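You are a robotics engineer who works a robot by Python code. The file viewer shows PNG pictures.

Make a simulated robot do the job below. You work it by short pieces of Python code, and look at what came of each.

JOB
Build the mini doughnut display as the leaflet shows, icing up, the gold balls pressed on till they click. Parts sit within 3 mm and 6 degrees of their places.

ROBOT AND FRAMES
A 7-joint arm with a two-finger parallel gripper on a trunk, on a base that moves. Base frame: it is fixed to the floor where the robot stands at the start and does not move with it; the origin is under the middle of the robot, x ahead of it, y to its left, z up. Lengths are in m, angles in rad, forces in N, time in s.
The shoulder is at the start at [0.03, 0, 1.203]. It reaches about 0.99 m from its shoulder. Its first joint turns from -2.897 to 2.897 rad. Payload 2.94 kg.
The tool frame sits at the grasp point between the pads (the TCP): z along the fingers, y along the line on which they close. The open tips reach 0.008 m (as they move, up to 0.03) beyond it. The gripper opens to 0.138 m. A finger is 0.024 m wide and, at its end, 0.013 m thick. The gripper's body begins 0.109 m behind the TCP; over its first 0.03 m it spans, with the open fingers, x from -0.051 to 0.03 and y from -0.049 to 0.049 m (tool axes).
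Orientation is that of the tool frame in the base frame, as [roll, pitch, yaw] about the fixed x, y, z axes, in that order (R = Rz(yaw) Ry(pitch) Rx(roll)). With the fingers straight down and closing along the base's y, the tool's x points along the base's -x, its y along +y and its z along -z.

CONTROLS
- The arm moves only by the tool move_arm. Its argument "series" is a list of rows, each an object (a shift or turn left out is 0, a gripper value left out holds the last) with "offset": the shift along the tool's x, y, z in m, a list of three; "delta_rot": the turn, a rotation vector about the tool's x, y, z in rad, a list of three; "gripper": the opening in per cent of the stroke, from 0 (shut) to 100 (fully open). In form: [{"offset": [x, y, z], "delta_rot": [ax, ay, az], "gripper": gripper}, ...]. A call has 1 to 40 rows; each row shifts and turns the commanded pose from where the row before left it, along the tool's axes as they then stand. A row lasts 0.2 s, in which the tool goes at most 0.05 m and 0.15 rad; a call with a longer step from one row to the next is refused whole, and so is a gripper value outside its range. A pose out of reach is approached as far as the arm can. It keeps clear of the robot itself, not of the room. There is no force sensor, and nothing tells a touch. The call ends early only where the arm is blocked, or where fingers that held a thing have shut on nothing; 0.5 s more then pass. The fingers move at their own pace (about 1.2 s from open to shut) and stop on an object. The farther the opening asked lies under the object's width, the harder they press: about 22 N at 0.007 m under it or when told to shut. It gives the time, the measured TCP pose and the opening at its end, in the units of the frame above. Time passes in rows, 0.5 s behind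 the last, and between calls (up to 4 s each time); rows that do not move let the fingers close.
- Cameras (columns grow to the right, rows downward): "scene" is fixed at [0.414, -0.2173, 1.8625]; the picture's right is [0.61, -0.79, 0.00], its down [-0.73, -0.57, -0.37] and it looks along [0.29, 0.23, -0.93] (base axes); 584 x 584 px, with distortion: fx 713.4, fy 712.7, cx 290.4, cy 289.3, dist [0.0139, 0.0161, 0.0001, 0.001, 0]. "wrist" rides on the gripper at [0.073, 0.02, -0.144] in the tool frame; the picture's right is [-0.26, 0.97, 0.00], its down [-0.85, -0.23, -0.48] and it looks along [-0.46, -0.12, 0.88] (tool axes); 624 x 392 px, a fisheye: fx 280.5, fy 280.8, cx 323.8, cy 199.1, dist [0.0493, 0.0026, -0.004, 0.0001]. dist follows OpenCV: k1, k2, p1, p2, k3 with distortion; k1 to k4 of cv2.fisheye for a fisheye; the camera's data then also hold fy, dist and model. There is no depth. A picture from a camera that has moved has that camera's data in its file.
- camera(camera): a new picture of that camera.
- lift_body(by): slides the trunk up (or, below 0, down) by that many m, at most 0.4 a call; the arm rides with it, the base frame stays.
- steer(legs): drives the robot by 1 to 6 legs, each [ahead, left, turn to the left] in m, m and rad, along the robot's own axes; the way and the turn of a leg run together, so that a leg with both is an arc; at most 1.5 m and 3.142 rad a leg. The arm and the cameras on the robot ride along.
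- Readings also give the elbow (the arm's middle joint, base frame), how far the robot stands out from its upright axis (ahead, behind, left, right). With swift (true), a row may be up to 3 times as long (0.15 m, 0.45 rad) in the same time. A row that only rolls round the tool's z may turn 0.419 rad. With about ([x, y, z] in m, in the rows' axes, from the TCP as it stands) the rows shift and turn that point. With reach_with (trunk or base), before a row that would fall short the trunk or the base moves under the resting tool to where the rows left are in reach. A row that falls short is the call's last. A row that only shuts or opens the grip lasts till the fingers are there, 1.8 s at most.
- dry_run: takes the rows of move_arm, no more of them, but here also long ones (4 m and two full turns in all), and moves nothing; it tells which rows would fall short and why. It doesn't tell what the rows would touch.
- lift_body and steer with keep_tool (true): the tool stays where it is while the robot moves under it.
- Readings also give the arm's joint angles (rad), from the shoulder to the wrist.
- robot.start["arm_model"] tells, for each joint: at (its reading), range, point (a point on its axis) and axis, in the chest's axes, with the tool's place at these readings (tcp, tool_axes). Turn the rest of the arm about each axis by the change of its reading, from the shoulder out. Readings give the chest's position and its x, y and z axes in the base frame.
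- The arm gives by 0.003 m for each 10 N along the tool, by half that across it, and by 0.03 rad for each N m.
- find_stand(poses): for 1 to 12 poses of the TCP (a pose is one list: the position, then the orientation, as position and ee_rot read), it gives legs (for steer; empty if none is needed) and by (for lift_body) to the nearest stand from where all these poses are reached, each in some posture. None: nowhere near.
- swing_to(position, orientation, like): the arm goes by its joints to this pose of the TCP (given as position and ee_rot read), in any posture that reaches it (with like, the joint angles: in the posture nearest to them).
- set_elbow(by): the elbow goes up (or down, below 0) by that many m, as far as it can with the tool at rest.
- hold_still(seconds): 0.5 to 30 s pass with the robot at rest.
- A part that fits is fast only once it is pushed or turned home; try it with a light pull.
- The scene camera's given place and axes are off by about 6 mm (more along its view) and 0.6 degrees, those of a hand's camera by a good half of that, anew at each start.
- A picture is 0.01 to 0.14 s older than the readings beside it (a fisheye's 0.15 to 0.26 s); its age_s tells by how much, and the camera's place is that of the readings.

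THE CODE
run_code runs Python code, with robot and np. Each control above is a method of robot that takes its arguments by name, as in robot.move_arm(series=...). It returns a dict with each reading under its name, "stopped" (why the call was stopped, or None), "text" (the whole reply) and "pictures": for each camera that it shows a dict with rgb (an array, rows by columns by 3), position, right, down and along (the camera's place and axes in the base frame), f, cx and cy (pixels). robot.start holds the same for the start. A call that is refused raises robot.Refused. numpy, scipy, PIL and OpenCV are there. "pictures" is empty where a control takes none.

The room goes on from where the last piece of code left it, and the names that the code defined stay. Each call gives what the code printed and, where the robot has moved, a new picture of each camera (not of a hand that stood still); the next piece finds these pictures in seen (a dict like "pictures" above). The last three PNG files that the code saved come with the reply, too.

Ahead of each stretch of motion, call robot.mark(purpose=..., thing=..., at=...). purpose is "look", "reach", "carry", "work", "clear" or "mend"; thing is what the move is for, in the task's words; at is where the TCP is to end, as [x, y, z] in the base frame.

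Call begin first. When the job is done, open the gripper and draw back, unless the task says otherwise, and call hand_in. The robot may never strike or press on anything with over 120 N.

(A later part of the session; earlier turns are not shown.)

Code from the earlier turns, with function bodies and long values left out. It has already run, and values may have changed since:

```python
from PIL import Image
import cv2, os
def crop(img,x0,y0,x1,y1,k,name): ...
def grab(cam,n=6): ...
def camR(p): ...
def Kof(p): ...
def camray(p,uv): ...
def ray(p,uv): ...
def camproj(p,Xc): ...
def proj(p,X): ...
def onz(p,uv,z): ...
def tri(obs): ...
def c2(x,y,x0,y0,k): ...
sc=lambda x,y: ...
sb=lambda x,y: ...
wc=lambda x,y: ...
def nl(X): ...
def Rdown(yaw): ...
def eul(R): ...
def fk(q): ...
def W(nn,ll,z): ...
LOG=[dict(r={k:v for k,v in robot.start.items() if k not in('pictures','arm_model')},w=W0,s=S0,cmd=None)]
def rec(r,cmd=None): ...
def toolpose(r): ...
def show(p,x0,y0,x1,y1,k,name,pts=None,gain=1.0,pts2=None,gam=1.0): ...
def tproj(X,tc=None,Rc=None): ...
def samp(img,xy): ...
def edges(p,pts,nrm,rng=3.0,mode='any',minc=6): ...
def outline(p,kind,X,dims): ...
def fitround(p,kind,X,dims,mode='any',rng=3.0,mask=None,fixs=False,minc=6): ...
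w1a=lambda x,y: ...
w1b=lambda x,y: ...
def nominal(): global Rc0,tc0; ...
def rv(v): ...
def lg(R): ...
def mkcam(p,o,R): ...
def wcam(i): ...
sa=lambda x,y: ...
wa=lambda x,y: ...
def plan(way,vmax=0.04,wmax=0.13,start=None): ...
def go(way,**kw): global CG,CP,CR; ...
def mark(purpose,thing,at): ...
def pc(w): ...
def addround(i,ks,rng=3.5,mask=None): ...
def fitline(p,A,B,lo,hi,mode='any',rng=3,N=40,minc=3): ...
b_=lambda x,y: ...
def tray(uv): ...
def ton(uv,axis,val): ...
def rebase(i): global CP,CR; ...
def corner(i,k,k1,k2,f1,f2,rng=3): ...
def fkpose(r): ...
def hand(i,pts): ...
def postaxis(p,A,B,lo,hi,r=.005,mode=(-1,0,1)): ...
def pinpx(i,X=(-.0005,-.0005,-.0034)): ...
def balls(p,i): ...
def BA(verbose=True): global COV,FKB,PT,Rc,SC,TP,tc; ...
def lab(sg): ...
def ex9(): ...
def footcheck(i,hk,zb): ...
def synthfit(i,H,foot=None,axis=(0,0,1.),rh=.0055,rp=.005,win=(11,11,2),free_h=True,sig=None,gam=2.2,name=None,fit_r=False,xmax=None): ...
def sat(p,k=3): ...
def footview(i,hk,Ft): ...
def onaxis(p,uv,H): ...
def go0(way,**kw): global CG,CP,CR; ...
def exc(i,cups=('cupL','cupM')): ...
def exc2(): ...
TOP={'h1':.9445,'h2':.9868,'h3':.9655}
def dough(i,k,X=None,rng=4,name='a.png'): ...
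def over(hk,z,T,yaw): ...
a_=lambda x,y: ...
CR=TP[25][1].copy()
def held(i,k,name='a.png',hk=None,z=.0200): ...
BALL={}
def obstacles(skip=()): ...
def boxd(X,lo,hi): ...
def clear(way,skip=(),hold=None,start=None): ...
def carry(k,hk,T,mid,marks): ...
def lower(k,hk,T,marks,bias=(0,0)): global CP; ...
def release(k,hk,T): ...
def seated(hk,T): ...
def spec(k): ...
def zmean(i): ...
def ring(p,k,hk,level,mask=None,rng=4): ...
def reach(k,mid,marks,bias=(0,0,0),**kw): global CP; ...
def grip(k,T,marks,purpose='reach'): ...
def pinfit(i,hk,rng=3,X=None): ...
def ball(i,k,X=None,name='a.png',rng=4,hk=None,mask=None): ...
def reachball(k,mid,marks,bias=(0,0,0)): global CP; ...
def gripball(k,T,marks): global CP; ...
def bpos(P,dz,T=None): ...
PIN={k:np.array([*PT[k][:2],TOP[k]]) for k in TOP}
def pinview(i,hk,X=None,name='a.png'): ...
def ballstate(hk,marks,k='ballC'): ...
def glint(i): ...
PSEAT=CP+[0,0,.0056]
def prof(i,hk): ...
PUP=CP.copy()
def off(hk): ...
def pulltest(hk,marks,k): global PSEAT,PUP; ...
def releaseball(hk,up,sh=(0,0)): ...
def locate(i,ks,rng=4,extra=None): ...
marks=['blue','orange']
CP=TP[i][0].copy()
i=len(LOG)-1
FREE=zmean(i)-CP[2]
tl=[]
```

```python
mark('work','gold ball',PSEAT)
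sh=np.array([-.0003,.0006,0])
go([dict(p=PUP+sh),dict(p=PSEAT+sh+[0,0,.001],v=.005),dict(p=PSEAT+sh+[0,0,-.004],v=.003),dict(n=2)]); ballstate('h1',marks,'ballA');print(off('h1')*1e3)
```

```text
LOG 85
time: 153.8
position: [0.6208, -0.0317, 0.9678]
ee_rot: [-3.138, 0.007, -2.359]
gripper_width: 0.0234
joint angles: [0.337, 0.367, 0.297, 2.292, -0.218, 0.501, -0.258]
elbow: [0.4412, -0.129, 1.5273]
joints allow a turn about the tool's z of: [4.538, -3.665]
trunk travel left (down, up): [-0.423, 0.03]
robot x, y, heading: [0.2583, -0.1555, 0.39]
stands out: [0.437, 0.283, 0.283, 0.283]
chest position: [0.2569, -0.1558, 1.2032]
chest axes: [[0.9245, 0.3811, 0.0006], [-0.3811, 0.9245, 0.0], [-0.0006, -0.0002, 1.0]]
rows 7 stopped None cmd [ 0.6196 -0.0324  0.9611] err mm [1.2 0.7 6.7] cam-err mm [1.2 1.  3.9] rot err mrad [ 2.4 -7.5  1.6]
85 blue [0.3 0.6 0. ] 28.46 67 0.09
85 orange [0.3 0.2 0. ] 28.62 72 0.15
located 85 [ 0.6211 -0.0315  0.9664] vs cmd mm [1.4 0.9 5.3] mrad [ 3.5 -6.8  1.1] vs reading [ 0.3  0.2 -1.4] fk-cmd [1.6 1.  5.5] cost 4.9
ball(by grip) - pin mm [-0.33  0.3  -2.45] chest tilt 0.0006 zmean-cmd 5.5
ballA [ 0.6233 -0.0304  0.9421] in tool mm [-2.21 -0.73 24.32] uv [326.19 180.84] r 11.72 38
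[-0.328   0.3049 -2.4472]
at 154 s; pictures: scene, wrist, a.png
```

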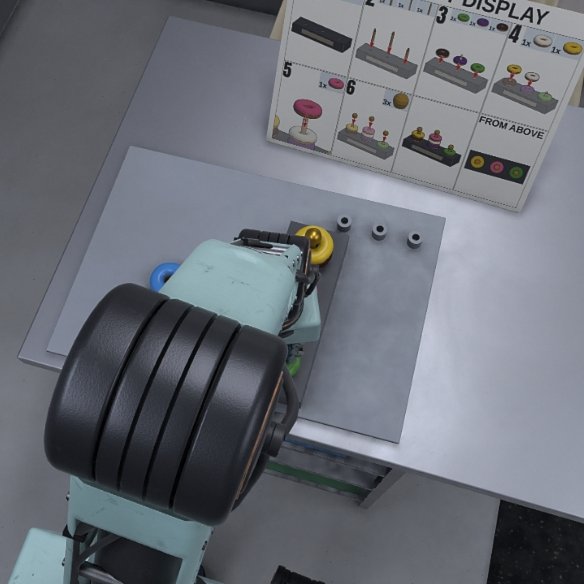

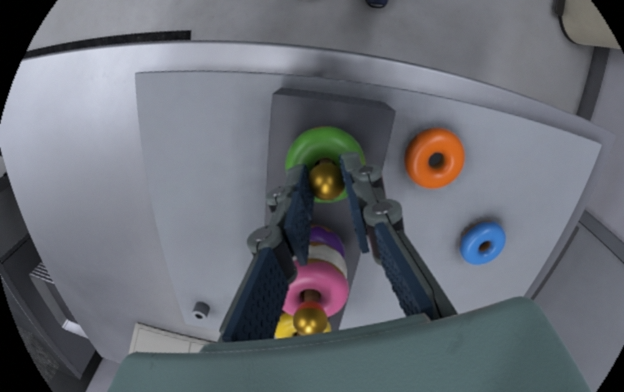

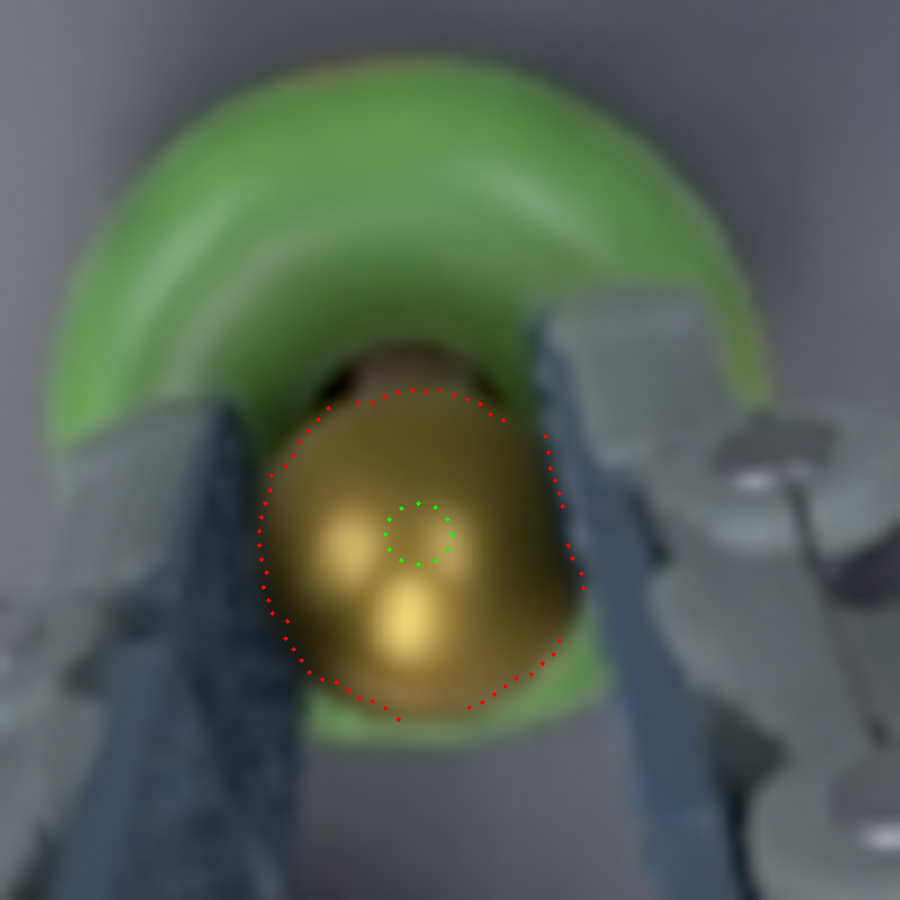

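```python
i=len(LOG)-1;p=wcam(i)
for n,l,z in((.62,-.13,1.05),(.64,-.12,1.05),(.60,-.11,1.05),(.62,-.10,1.04)):
    X=W(n,l,z);d=X-TP[i][0]
    print((n,l,z),X,[proj(p,np.array([*PT[k][:2],zz])-d)[0].round(0) for k in('h1','h2','h3') for zz in(.9065,TOP[k])])
p0=CP+[0,0,.0033]
way=[dict(p=p0),dict(g=pc(.042)),dict(p=[*p0[:2],1.005],v=.021),dict(p=W(.563,-.255,1.04),g=pc(.07)),dict(p=W(.575,-.215,1.055)),dict(p=W(.62,-.10,1.055)),dict(n=2)]
clear(way[3:],start=(np.array([*p0[:2],1.005]),CR,pc(.042)))
```

```text
(0.62, -0.13, 1.05) [0.4347 0.2645 1.4344] [array([186., 102.]), array([179., 105.]), array([187., 134.]), array([172., 144.]), array([188., 164.]), array([179., 173.])]
(0.64, -0.12, 1.05) [0.4561 0.299  1.4596] [array([182.,  87.]), array([175.,  90.]), array([182., 119.]), array([168., 127.]), array([184., 149.]), array([174., 156.])]
(0.6, -0.11, 1.05) [0.4026 0.2586 1.41  ] [array([179., 116.]), array([172., 120.]), array([181., 148.]), array([166., 160.]), array([183., 178.]), array([174., 188.])]
(0.62, -0.1, 1.04) [0.4231 0.2922 1.4244] [array([173., 102.]), array([166., 105.]), array([175., 134.]), array([160., 144.]), array([177., 164.]), array([167., 173.])]
clearance mm {}
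at 154 s; pictures: none, as the robot has not moved
```

```python
a_=np.arctan2(-0.0322,0.6209)-np.arctan2(-.27,.56);print(a_)
n=np.array([np.cos(a_),np.sin(a_),0]);l=np.array([-np.sin(a_),np.cos(a_),0])
print(W(.539,-.41,.9),W(.56,-.27,.9))
for q_ in((.62,-.13,1.05),(.64,-.12,1.05),(.60,-.11,1.05),(.62,-.10,1.04)):
    X=W(*q_);d=X-TP[i][0]
    print(q_,X,[proj(p,np.array([*PT[k][:2],zz])-d)[0].round(0) for k in('h1','h2','h3') for zz in(.9065,TOP[k])])
way=[dict(p=p0),dict(g=pc(.042)),dict(p=[*p0[:2],1.005],v=.021),dict(p=W(.563,-.255,1.04),g=pc(.07)),dict(p=W(.575,-.215,1.055)),dict(p=W(.62,-.10,1.055)),dict(n=2)]
print(way)
clear(way[3:],start=(np.array([*p0[:2],1.005]),CR,pc(.042)))
```

```text
0.39744632713772754
[ 0.6557 -0.1694  0.9   ] [ 0.6209 -0.0322  0.9   ]
(0.62, -0.13, 1.05) [0.622  0.1201 1.05  ] [array([197.,  64.]), array([180.,  66.]), array([197., 141.]), array([162., 170.]), array([202., 207.]), array([183., 234.])]
(0.64, -0.12, 1.05) [0.6366 0.1371 1.05  ] [array([189.,  45.]), array([171.,  44.]), array([188., 124.]), array([150., 147.]), array([193., 192.]), array([172., 218.])]
(0.6, -0.11, 1.05) [0.5958 0.1308 1.05  ] [array([180.,  83.]), array([162.,  87.]), array([183., 157.]), array([147., 188.]), array([189., 218.]), array([170., 246.])]
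(0.62, -0.1, 1.04) [0.6104 0.1478 1.04  ] [array([167.,  64.]), array([147.,  67.]), array([170., 143.]), array([128., 172.]), array([177., 208.]), array([155., 236.])]
[{'p': array([ 0.6196, -0.0324,  0.9644])}, {'g': 30.434782608695652}, {'p': [np.float64(0.6196211048504936), np.float64(-0.032382007919204814), 1.005], 'v': 0.021}, {'p': array([ 0.6178, -0.0172,  1.04  ]), 'g': 50.72463768115942}, {'p': array([0.6134, 0.0243, 1.055 ])}, {'p': array([0.6104, 0.1478, 1.055 ])}, {'n': 2}]
clearance mm {}
at 154 s; pictures: none, as the robot has not moved
```

```python
BALL['h1']=1
END=W(.605,-.12,1.06)
way=[dict(p=p0),dict(g=pc(.042)),dict(p=[*p0[:2],1.005],v=.021),dict(p=W(.563,-.255,1.04),g=pc(.07)),dict(p=W(.575,-.218,1.057),v=.045),dict(p=END),dict(n=2)]
mark('clear','gold ball',END)
e=go(way);i=len(LOG)-1
```

```text
LOG 86
time: 156.6
position: [0.6058, 0.1247, 1.0633]
ee_rot: [-3.138, -0.001, -2.361]
gripper_width: 0.0694
joint angles: [0.103, 0.311, 0.478, 2.009, -0.19, 0.867, 0.091]
elbow: [0.4151, -0.0884, 1.5391]
joints allow a turn about the tool's z of: [3.142, -3.84]
trunk travel left (down, up): [-0.423, 0.03]
robot x, y, heading: [0.2583, -0.1555, 0.39]
stands out: [0.482, 0.283, 0.283, 0.283]
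chest position: [0.2574, -0.1558, 1.2031]
chest axes: [[0.9245, 0.3811, 0.0001], [-0.3811, 0.9245, 0.0002], [0.0, -0.0002, 1.0]]
rows 11 stopped None cmd [0.6043 0.1235 1.06  ] err mm [1.5 1.2 3.3] cam-err mm [-0.9  1.8  3.4] rot err mrad [-3.3 -1.8 -0.4]
at 157 s; pictures: scene, wrist
```

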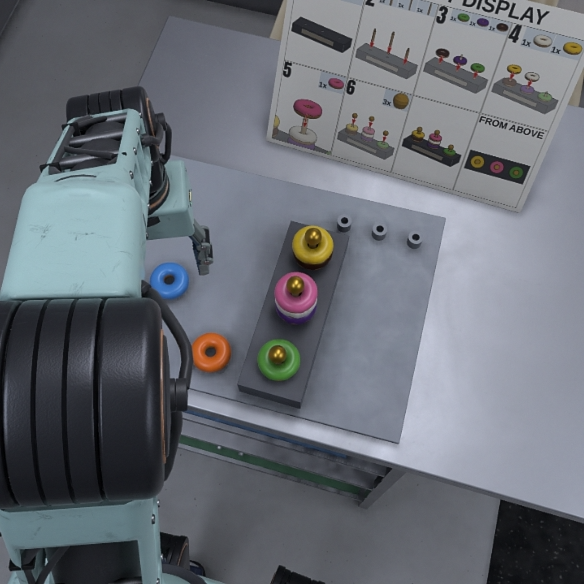

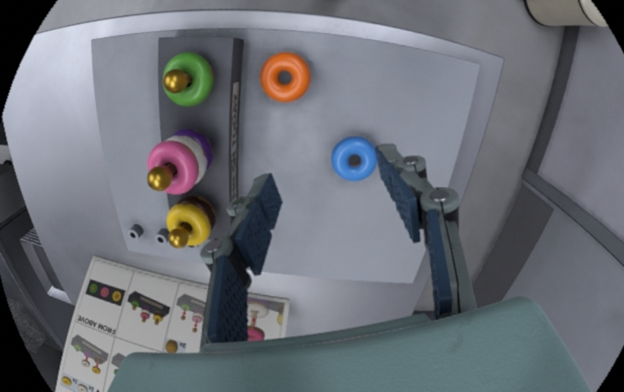

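```python
locate(i,['blue','orange'])
pw=wcam(i);ps=mkcam(LOG[-1]['s'],SC['position'],camR(SC))
Ew=[];Es=[]
for hk in('h1','h2','h3'):
    X=np.array([*PT[hk][:2],TOP[hk]+.0015]);fs=[]
    for p_,E_ in((pw,Ew),(ps,Es)):
        f=fitround(p_,'sphere',X,[.012],[-.5,-.3,.9],rng=3,minc=2)
        if f is None: print(hk,'none');continue
        fs.append(f);E_.append(f['E']);print(hk,'ball off at nominal z',((f['X']-X)*1e3).round(1),'r',round(f['r']*1e3,1),f['n'])
    if len(fs)==2:
        A_=np.zeros((3,3));b_=np.zeros(3)
        for p_,f in zip((pw,ps),fs):
            d_=f['X']-p_['position'];d_/=np.linalg.norm(d_);M_=np.eye(3)-np.outer(d_,d_);A_+=M_;b_+=M_@p_['position']
        print('   triangulated - nominal',((np.linalg.solve(A_,b_)-X)*1e3).round(1))
for k,hk,lv in(('green','h1',0),('pink','h2',2),('yellow','h3',1)):
    for p_,E_ in((pw,Ew),(ps,Es)):
        try: E_.append(ring(p_,k,hk,lv)['E'])
        except Exception as ex_: print(k,ex_)
nom=lambda p_:np.vstack([outline(p_,'sphere',np.array([*PT[hk][:2],TOP[hk]+.0015]),[.012])[0][::4] for hk in TOP])
show(pw,120,30,270,260,5,'a.png',np.vstack(Ew),pts2=nom(pw),gam=.7)
show(ps,220,205,370,415,5,'b.png',np.vstack(Es),pts2=nom(ps),gam=.7)
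show(ps,260,0,584,220,4,'c.png',gam=.7)
```

```text
86 blue [ 1.1 -1.7  0. ] 28.49 69 0.09
86 orange [ 1.1 -1.5  0. ] 28.31 72 0.03
located 86 [0.604  0.1256 1.0633] vs cmd mm [-0.3  2.1  3.3] mrad [-2.6 -1.  -1. ] vs reading [-1.8  0.9  0. ] fk-cmd [0.2 1.3 3.2] cost 6.7
h1 ball off at nominal z [-0.2 -1.   0. ] r 11.2 59
h1 ball off at nominal z [-0.4  0.6  0. ] r 11.0 53
   triangulated - nominal [-1.   0.1  2.4]
h2 ball off at nominal z [ 0.1 -0.9  0. ] r 11.3 72
h2 ball off at nominal z [-0.3  0.5  0. ] r 11.6 71
   triangulated - nominal [-1.1 -0.1  1.9]
h3 ball off at nominal z [-1.1 -1.6  0. ] r 12.2 43
h3 ball off at nominal z [-0.   2.4  0. ] r 13.9 21
   triangulated - nominal [-2.6  0.1  3.3]
green off mm [ 1.1 -1. ] r 28.7 62
green off mm [ 1.1 -0.4] r 28.7 72
pink off mm [ 0.6 -0.7] r 28.8 55
pink off mm [ 0.8 -0.1] r 28.8 71
yellow off mm [-0.6 -1.3] r 28.8 50
yellow off mm [ 0.1 -0.6] r 28.8 69
at 157 s; pictures: a.png, b.png, c.png
```

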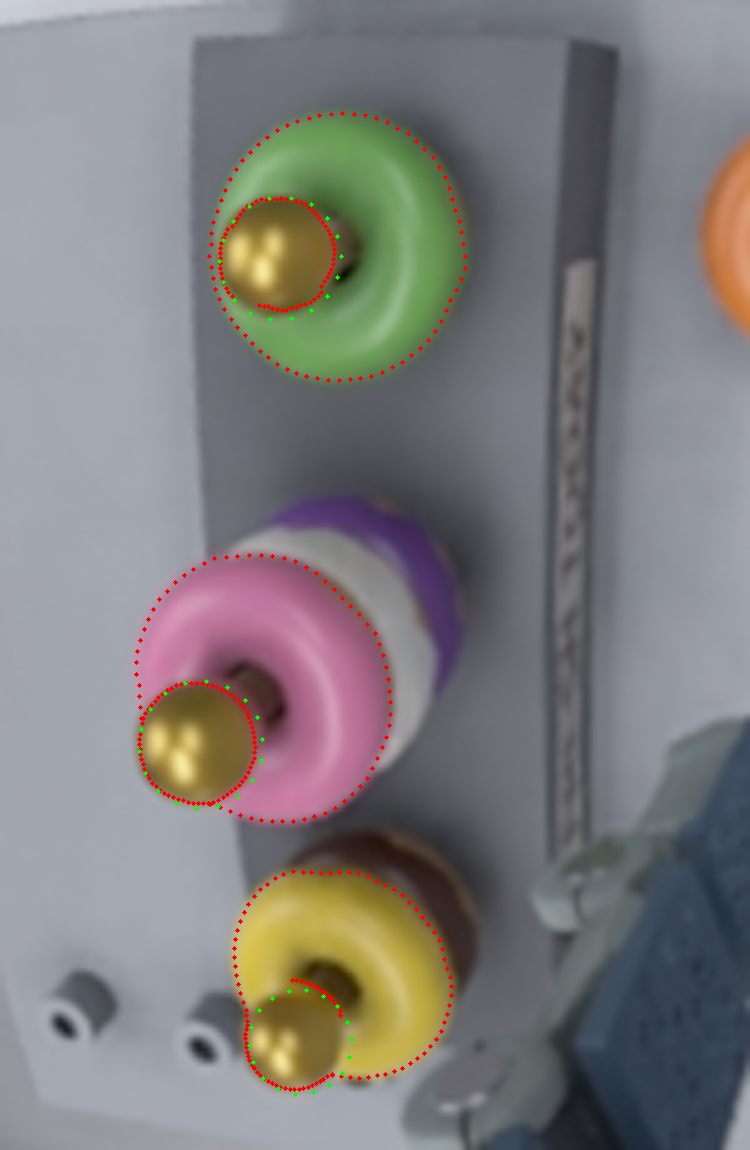

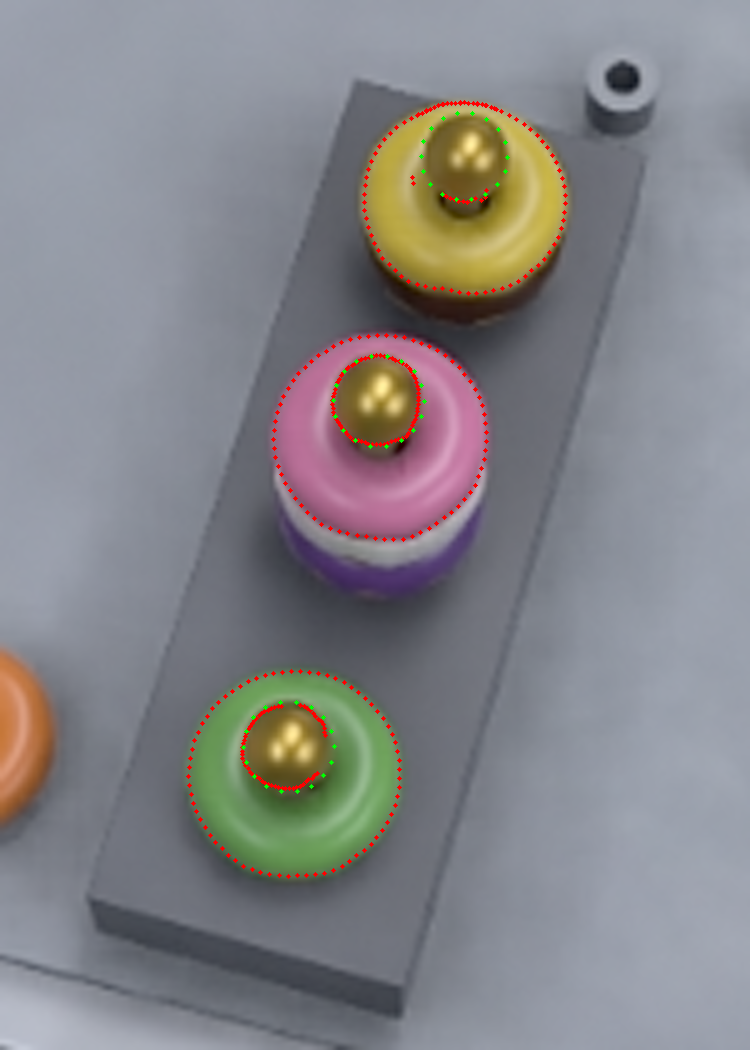

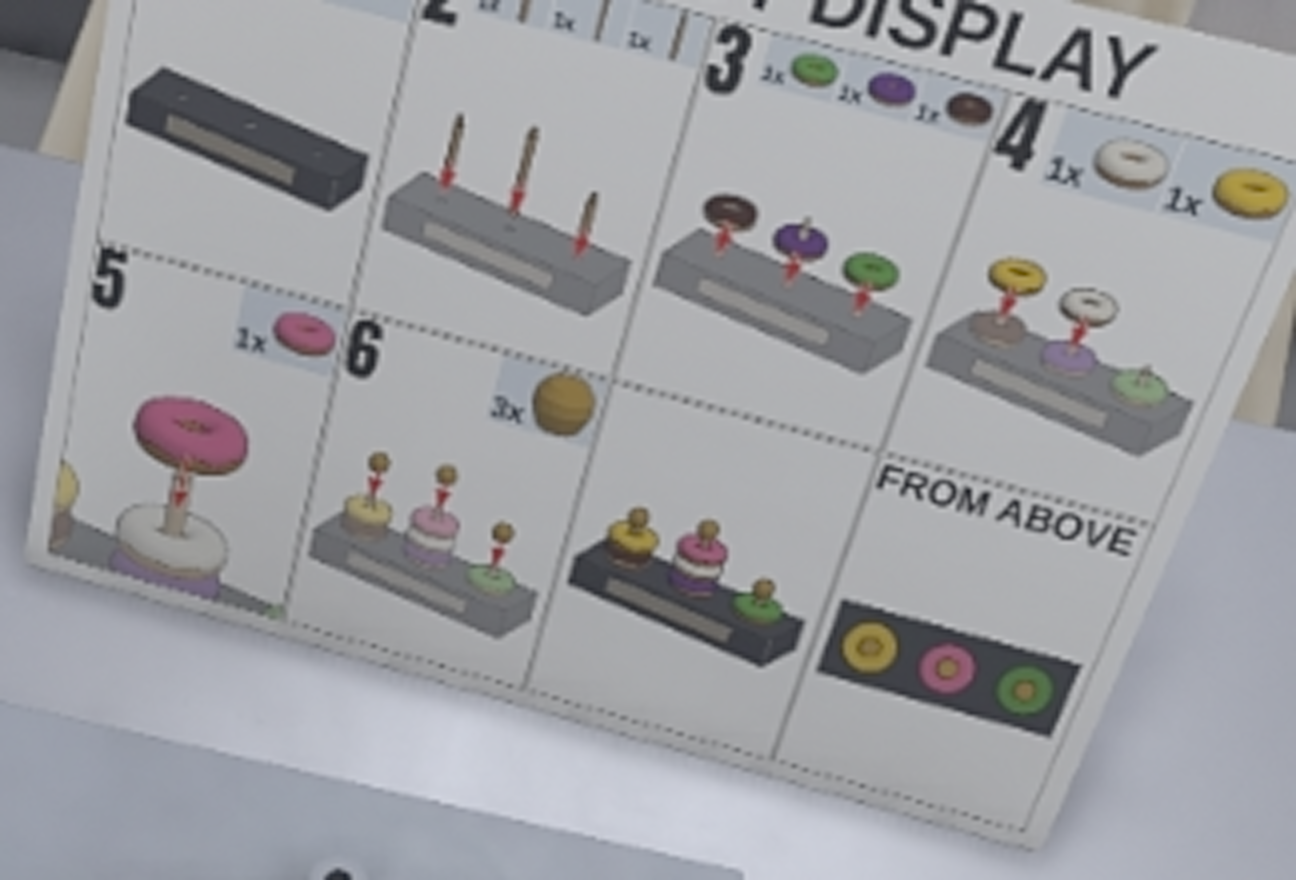

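Request:
hand_in()

```text
Handed in.
```

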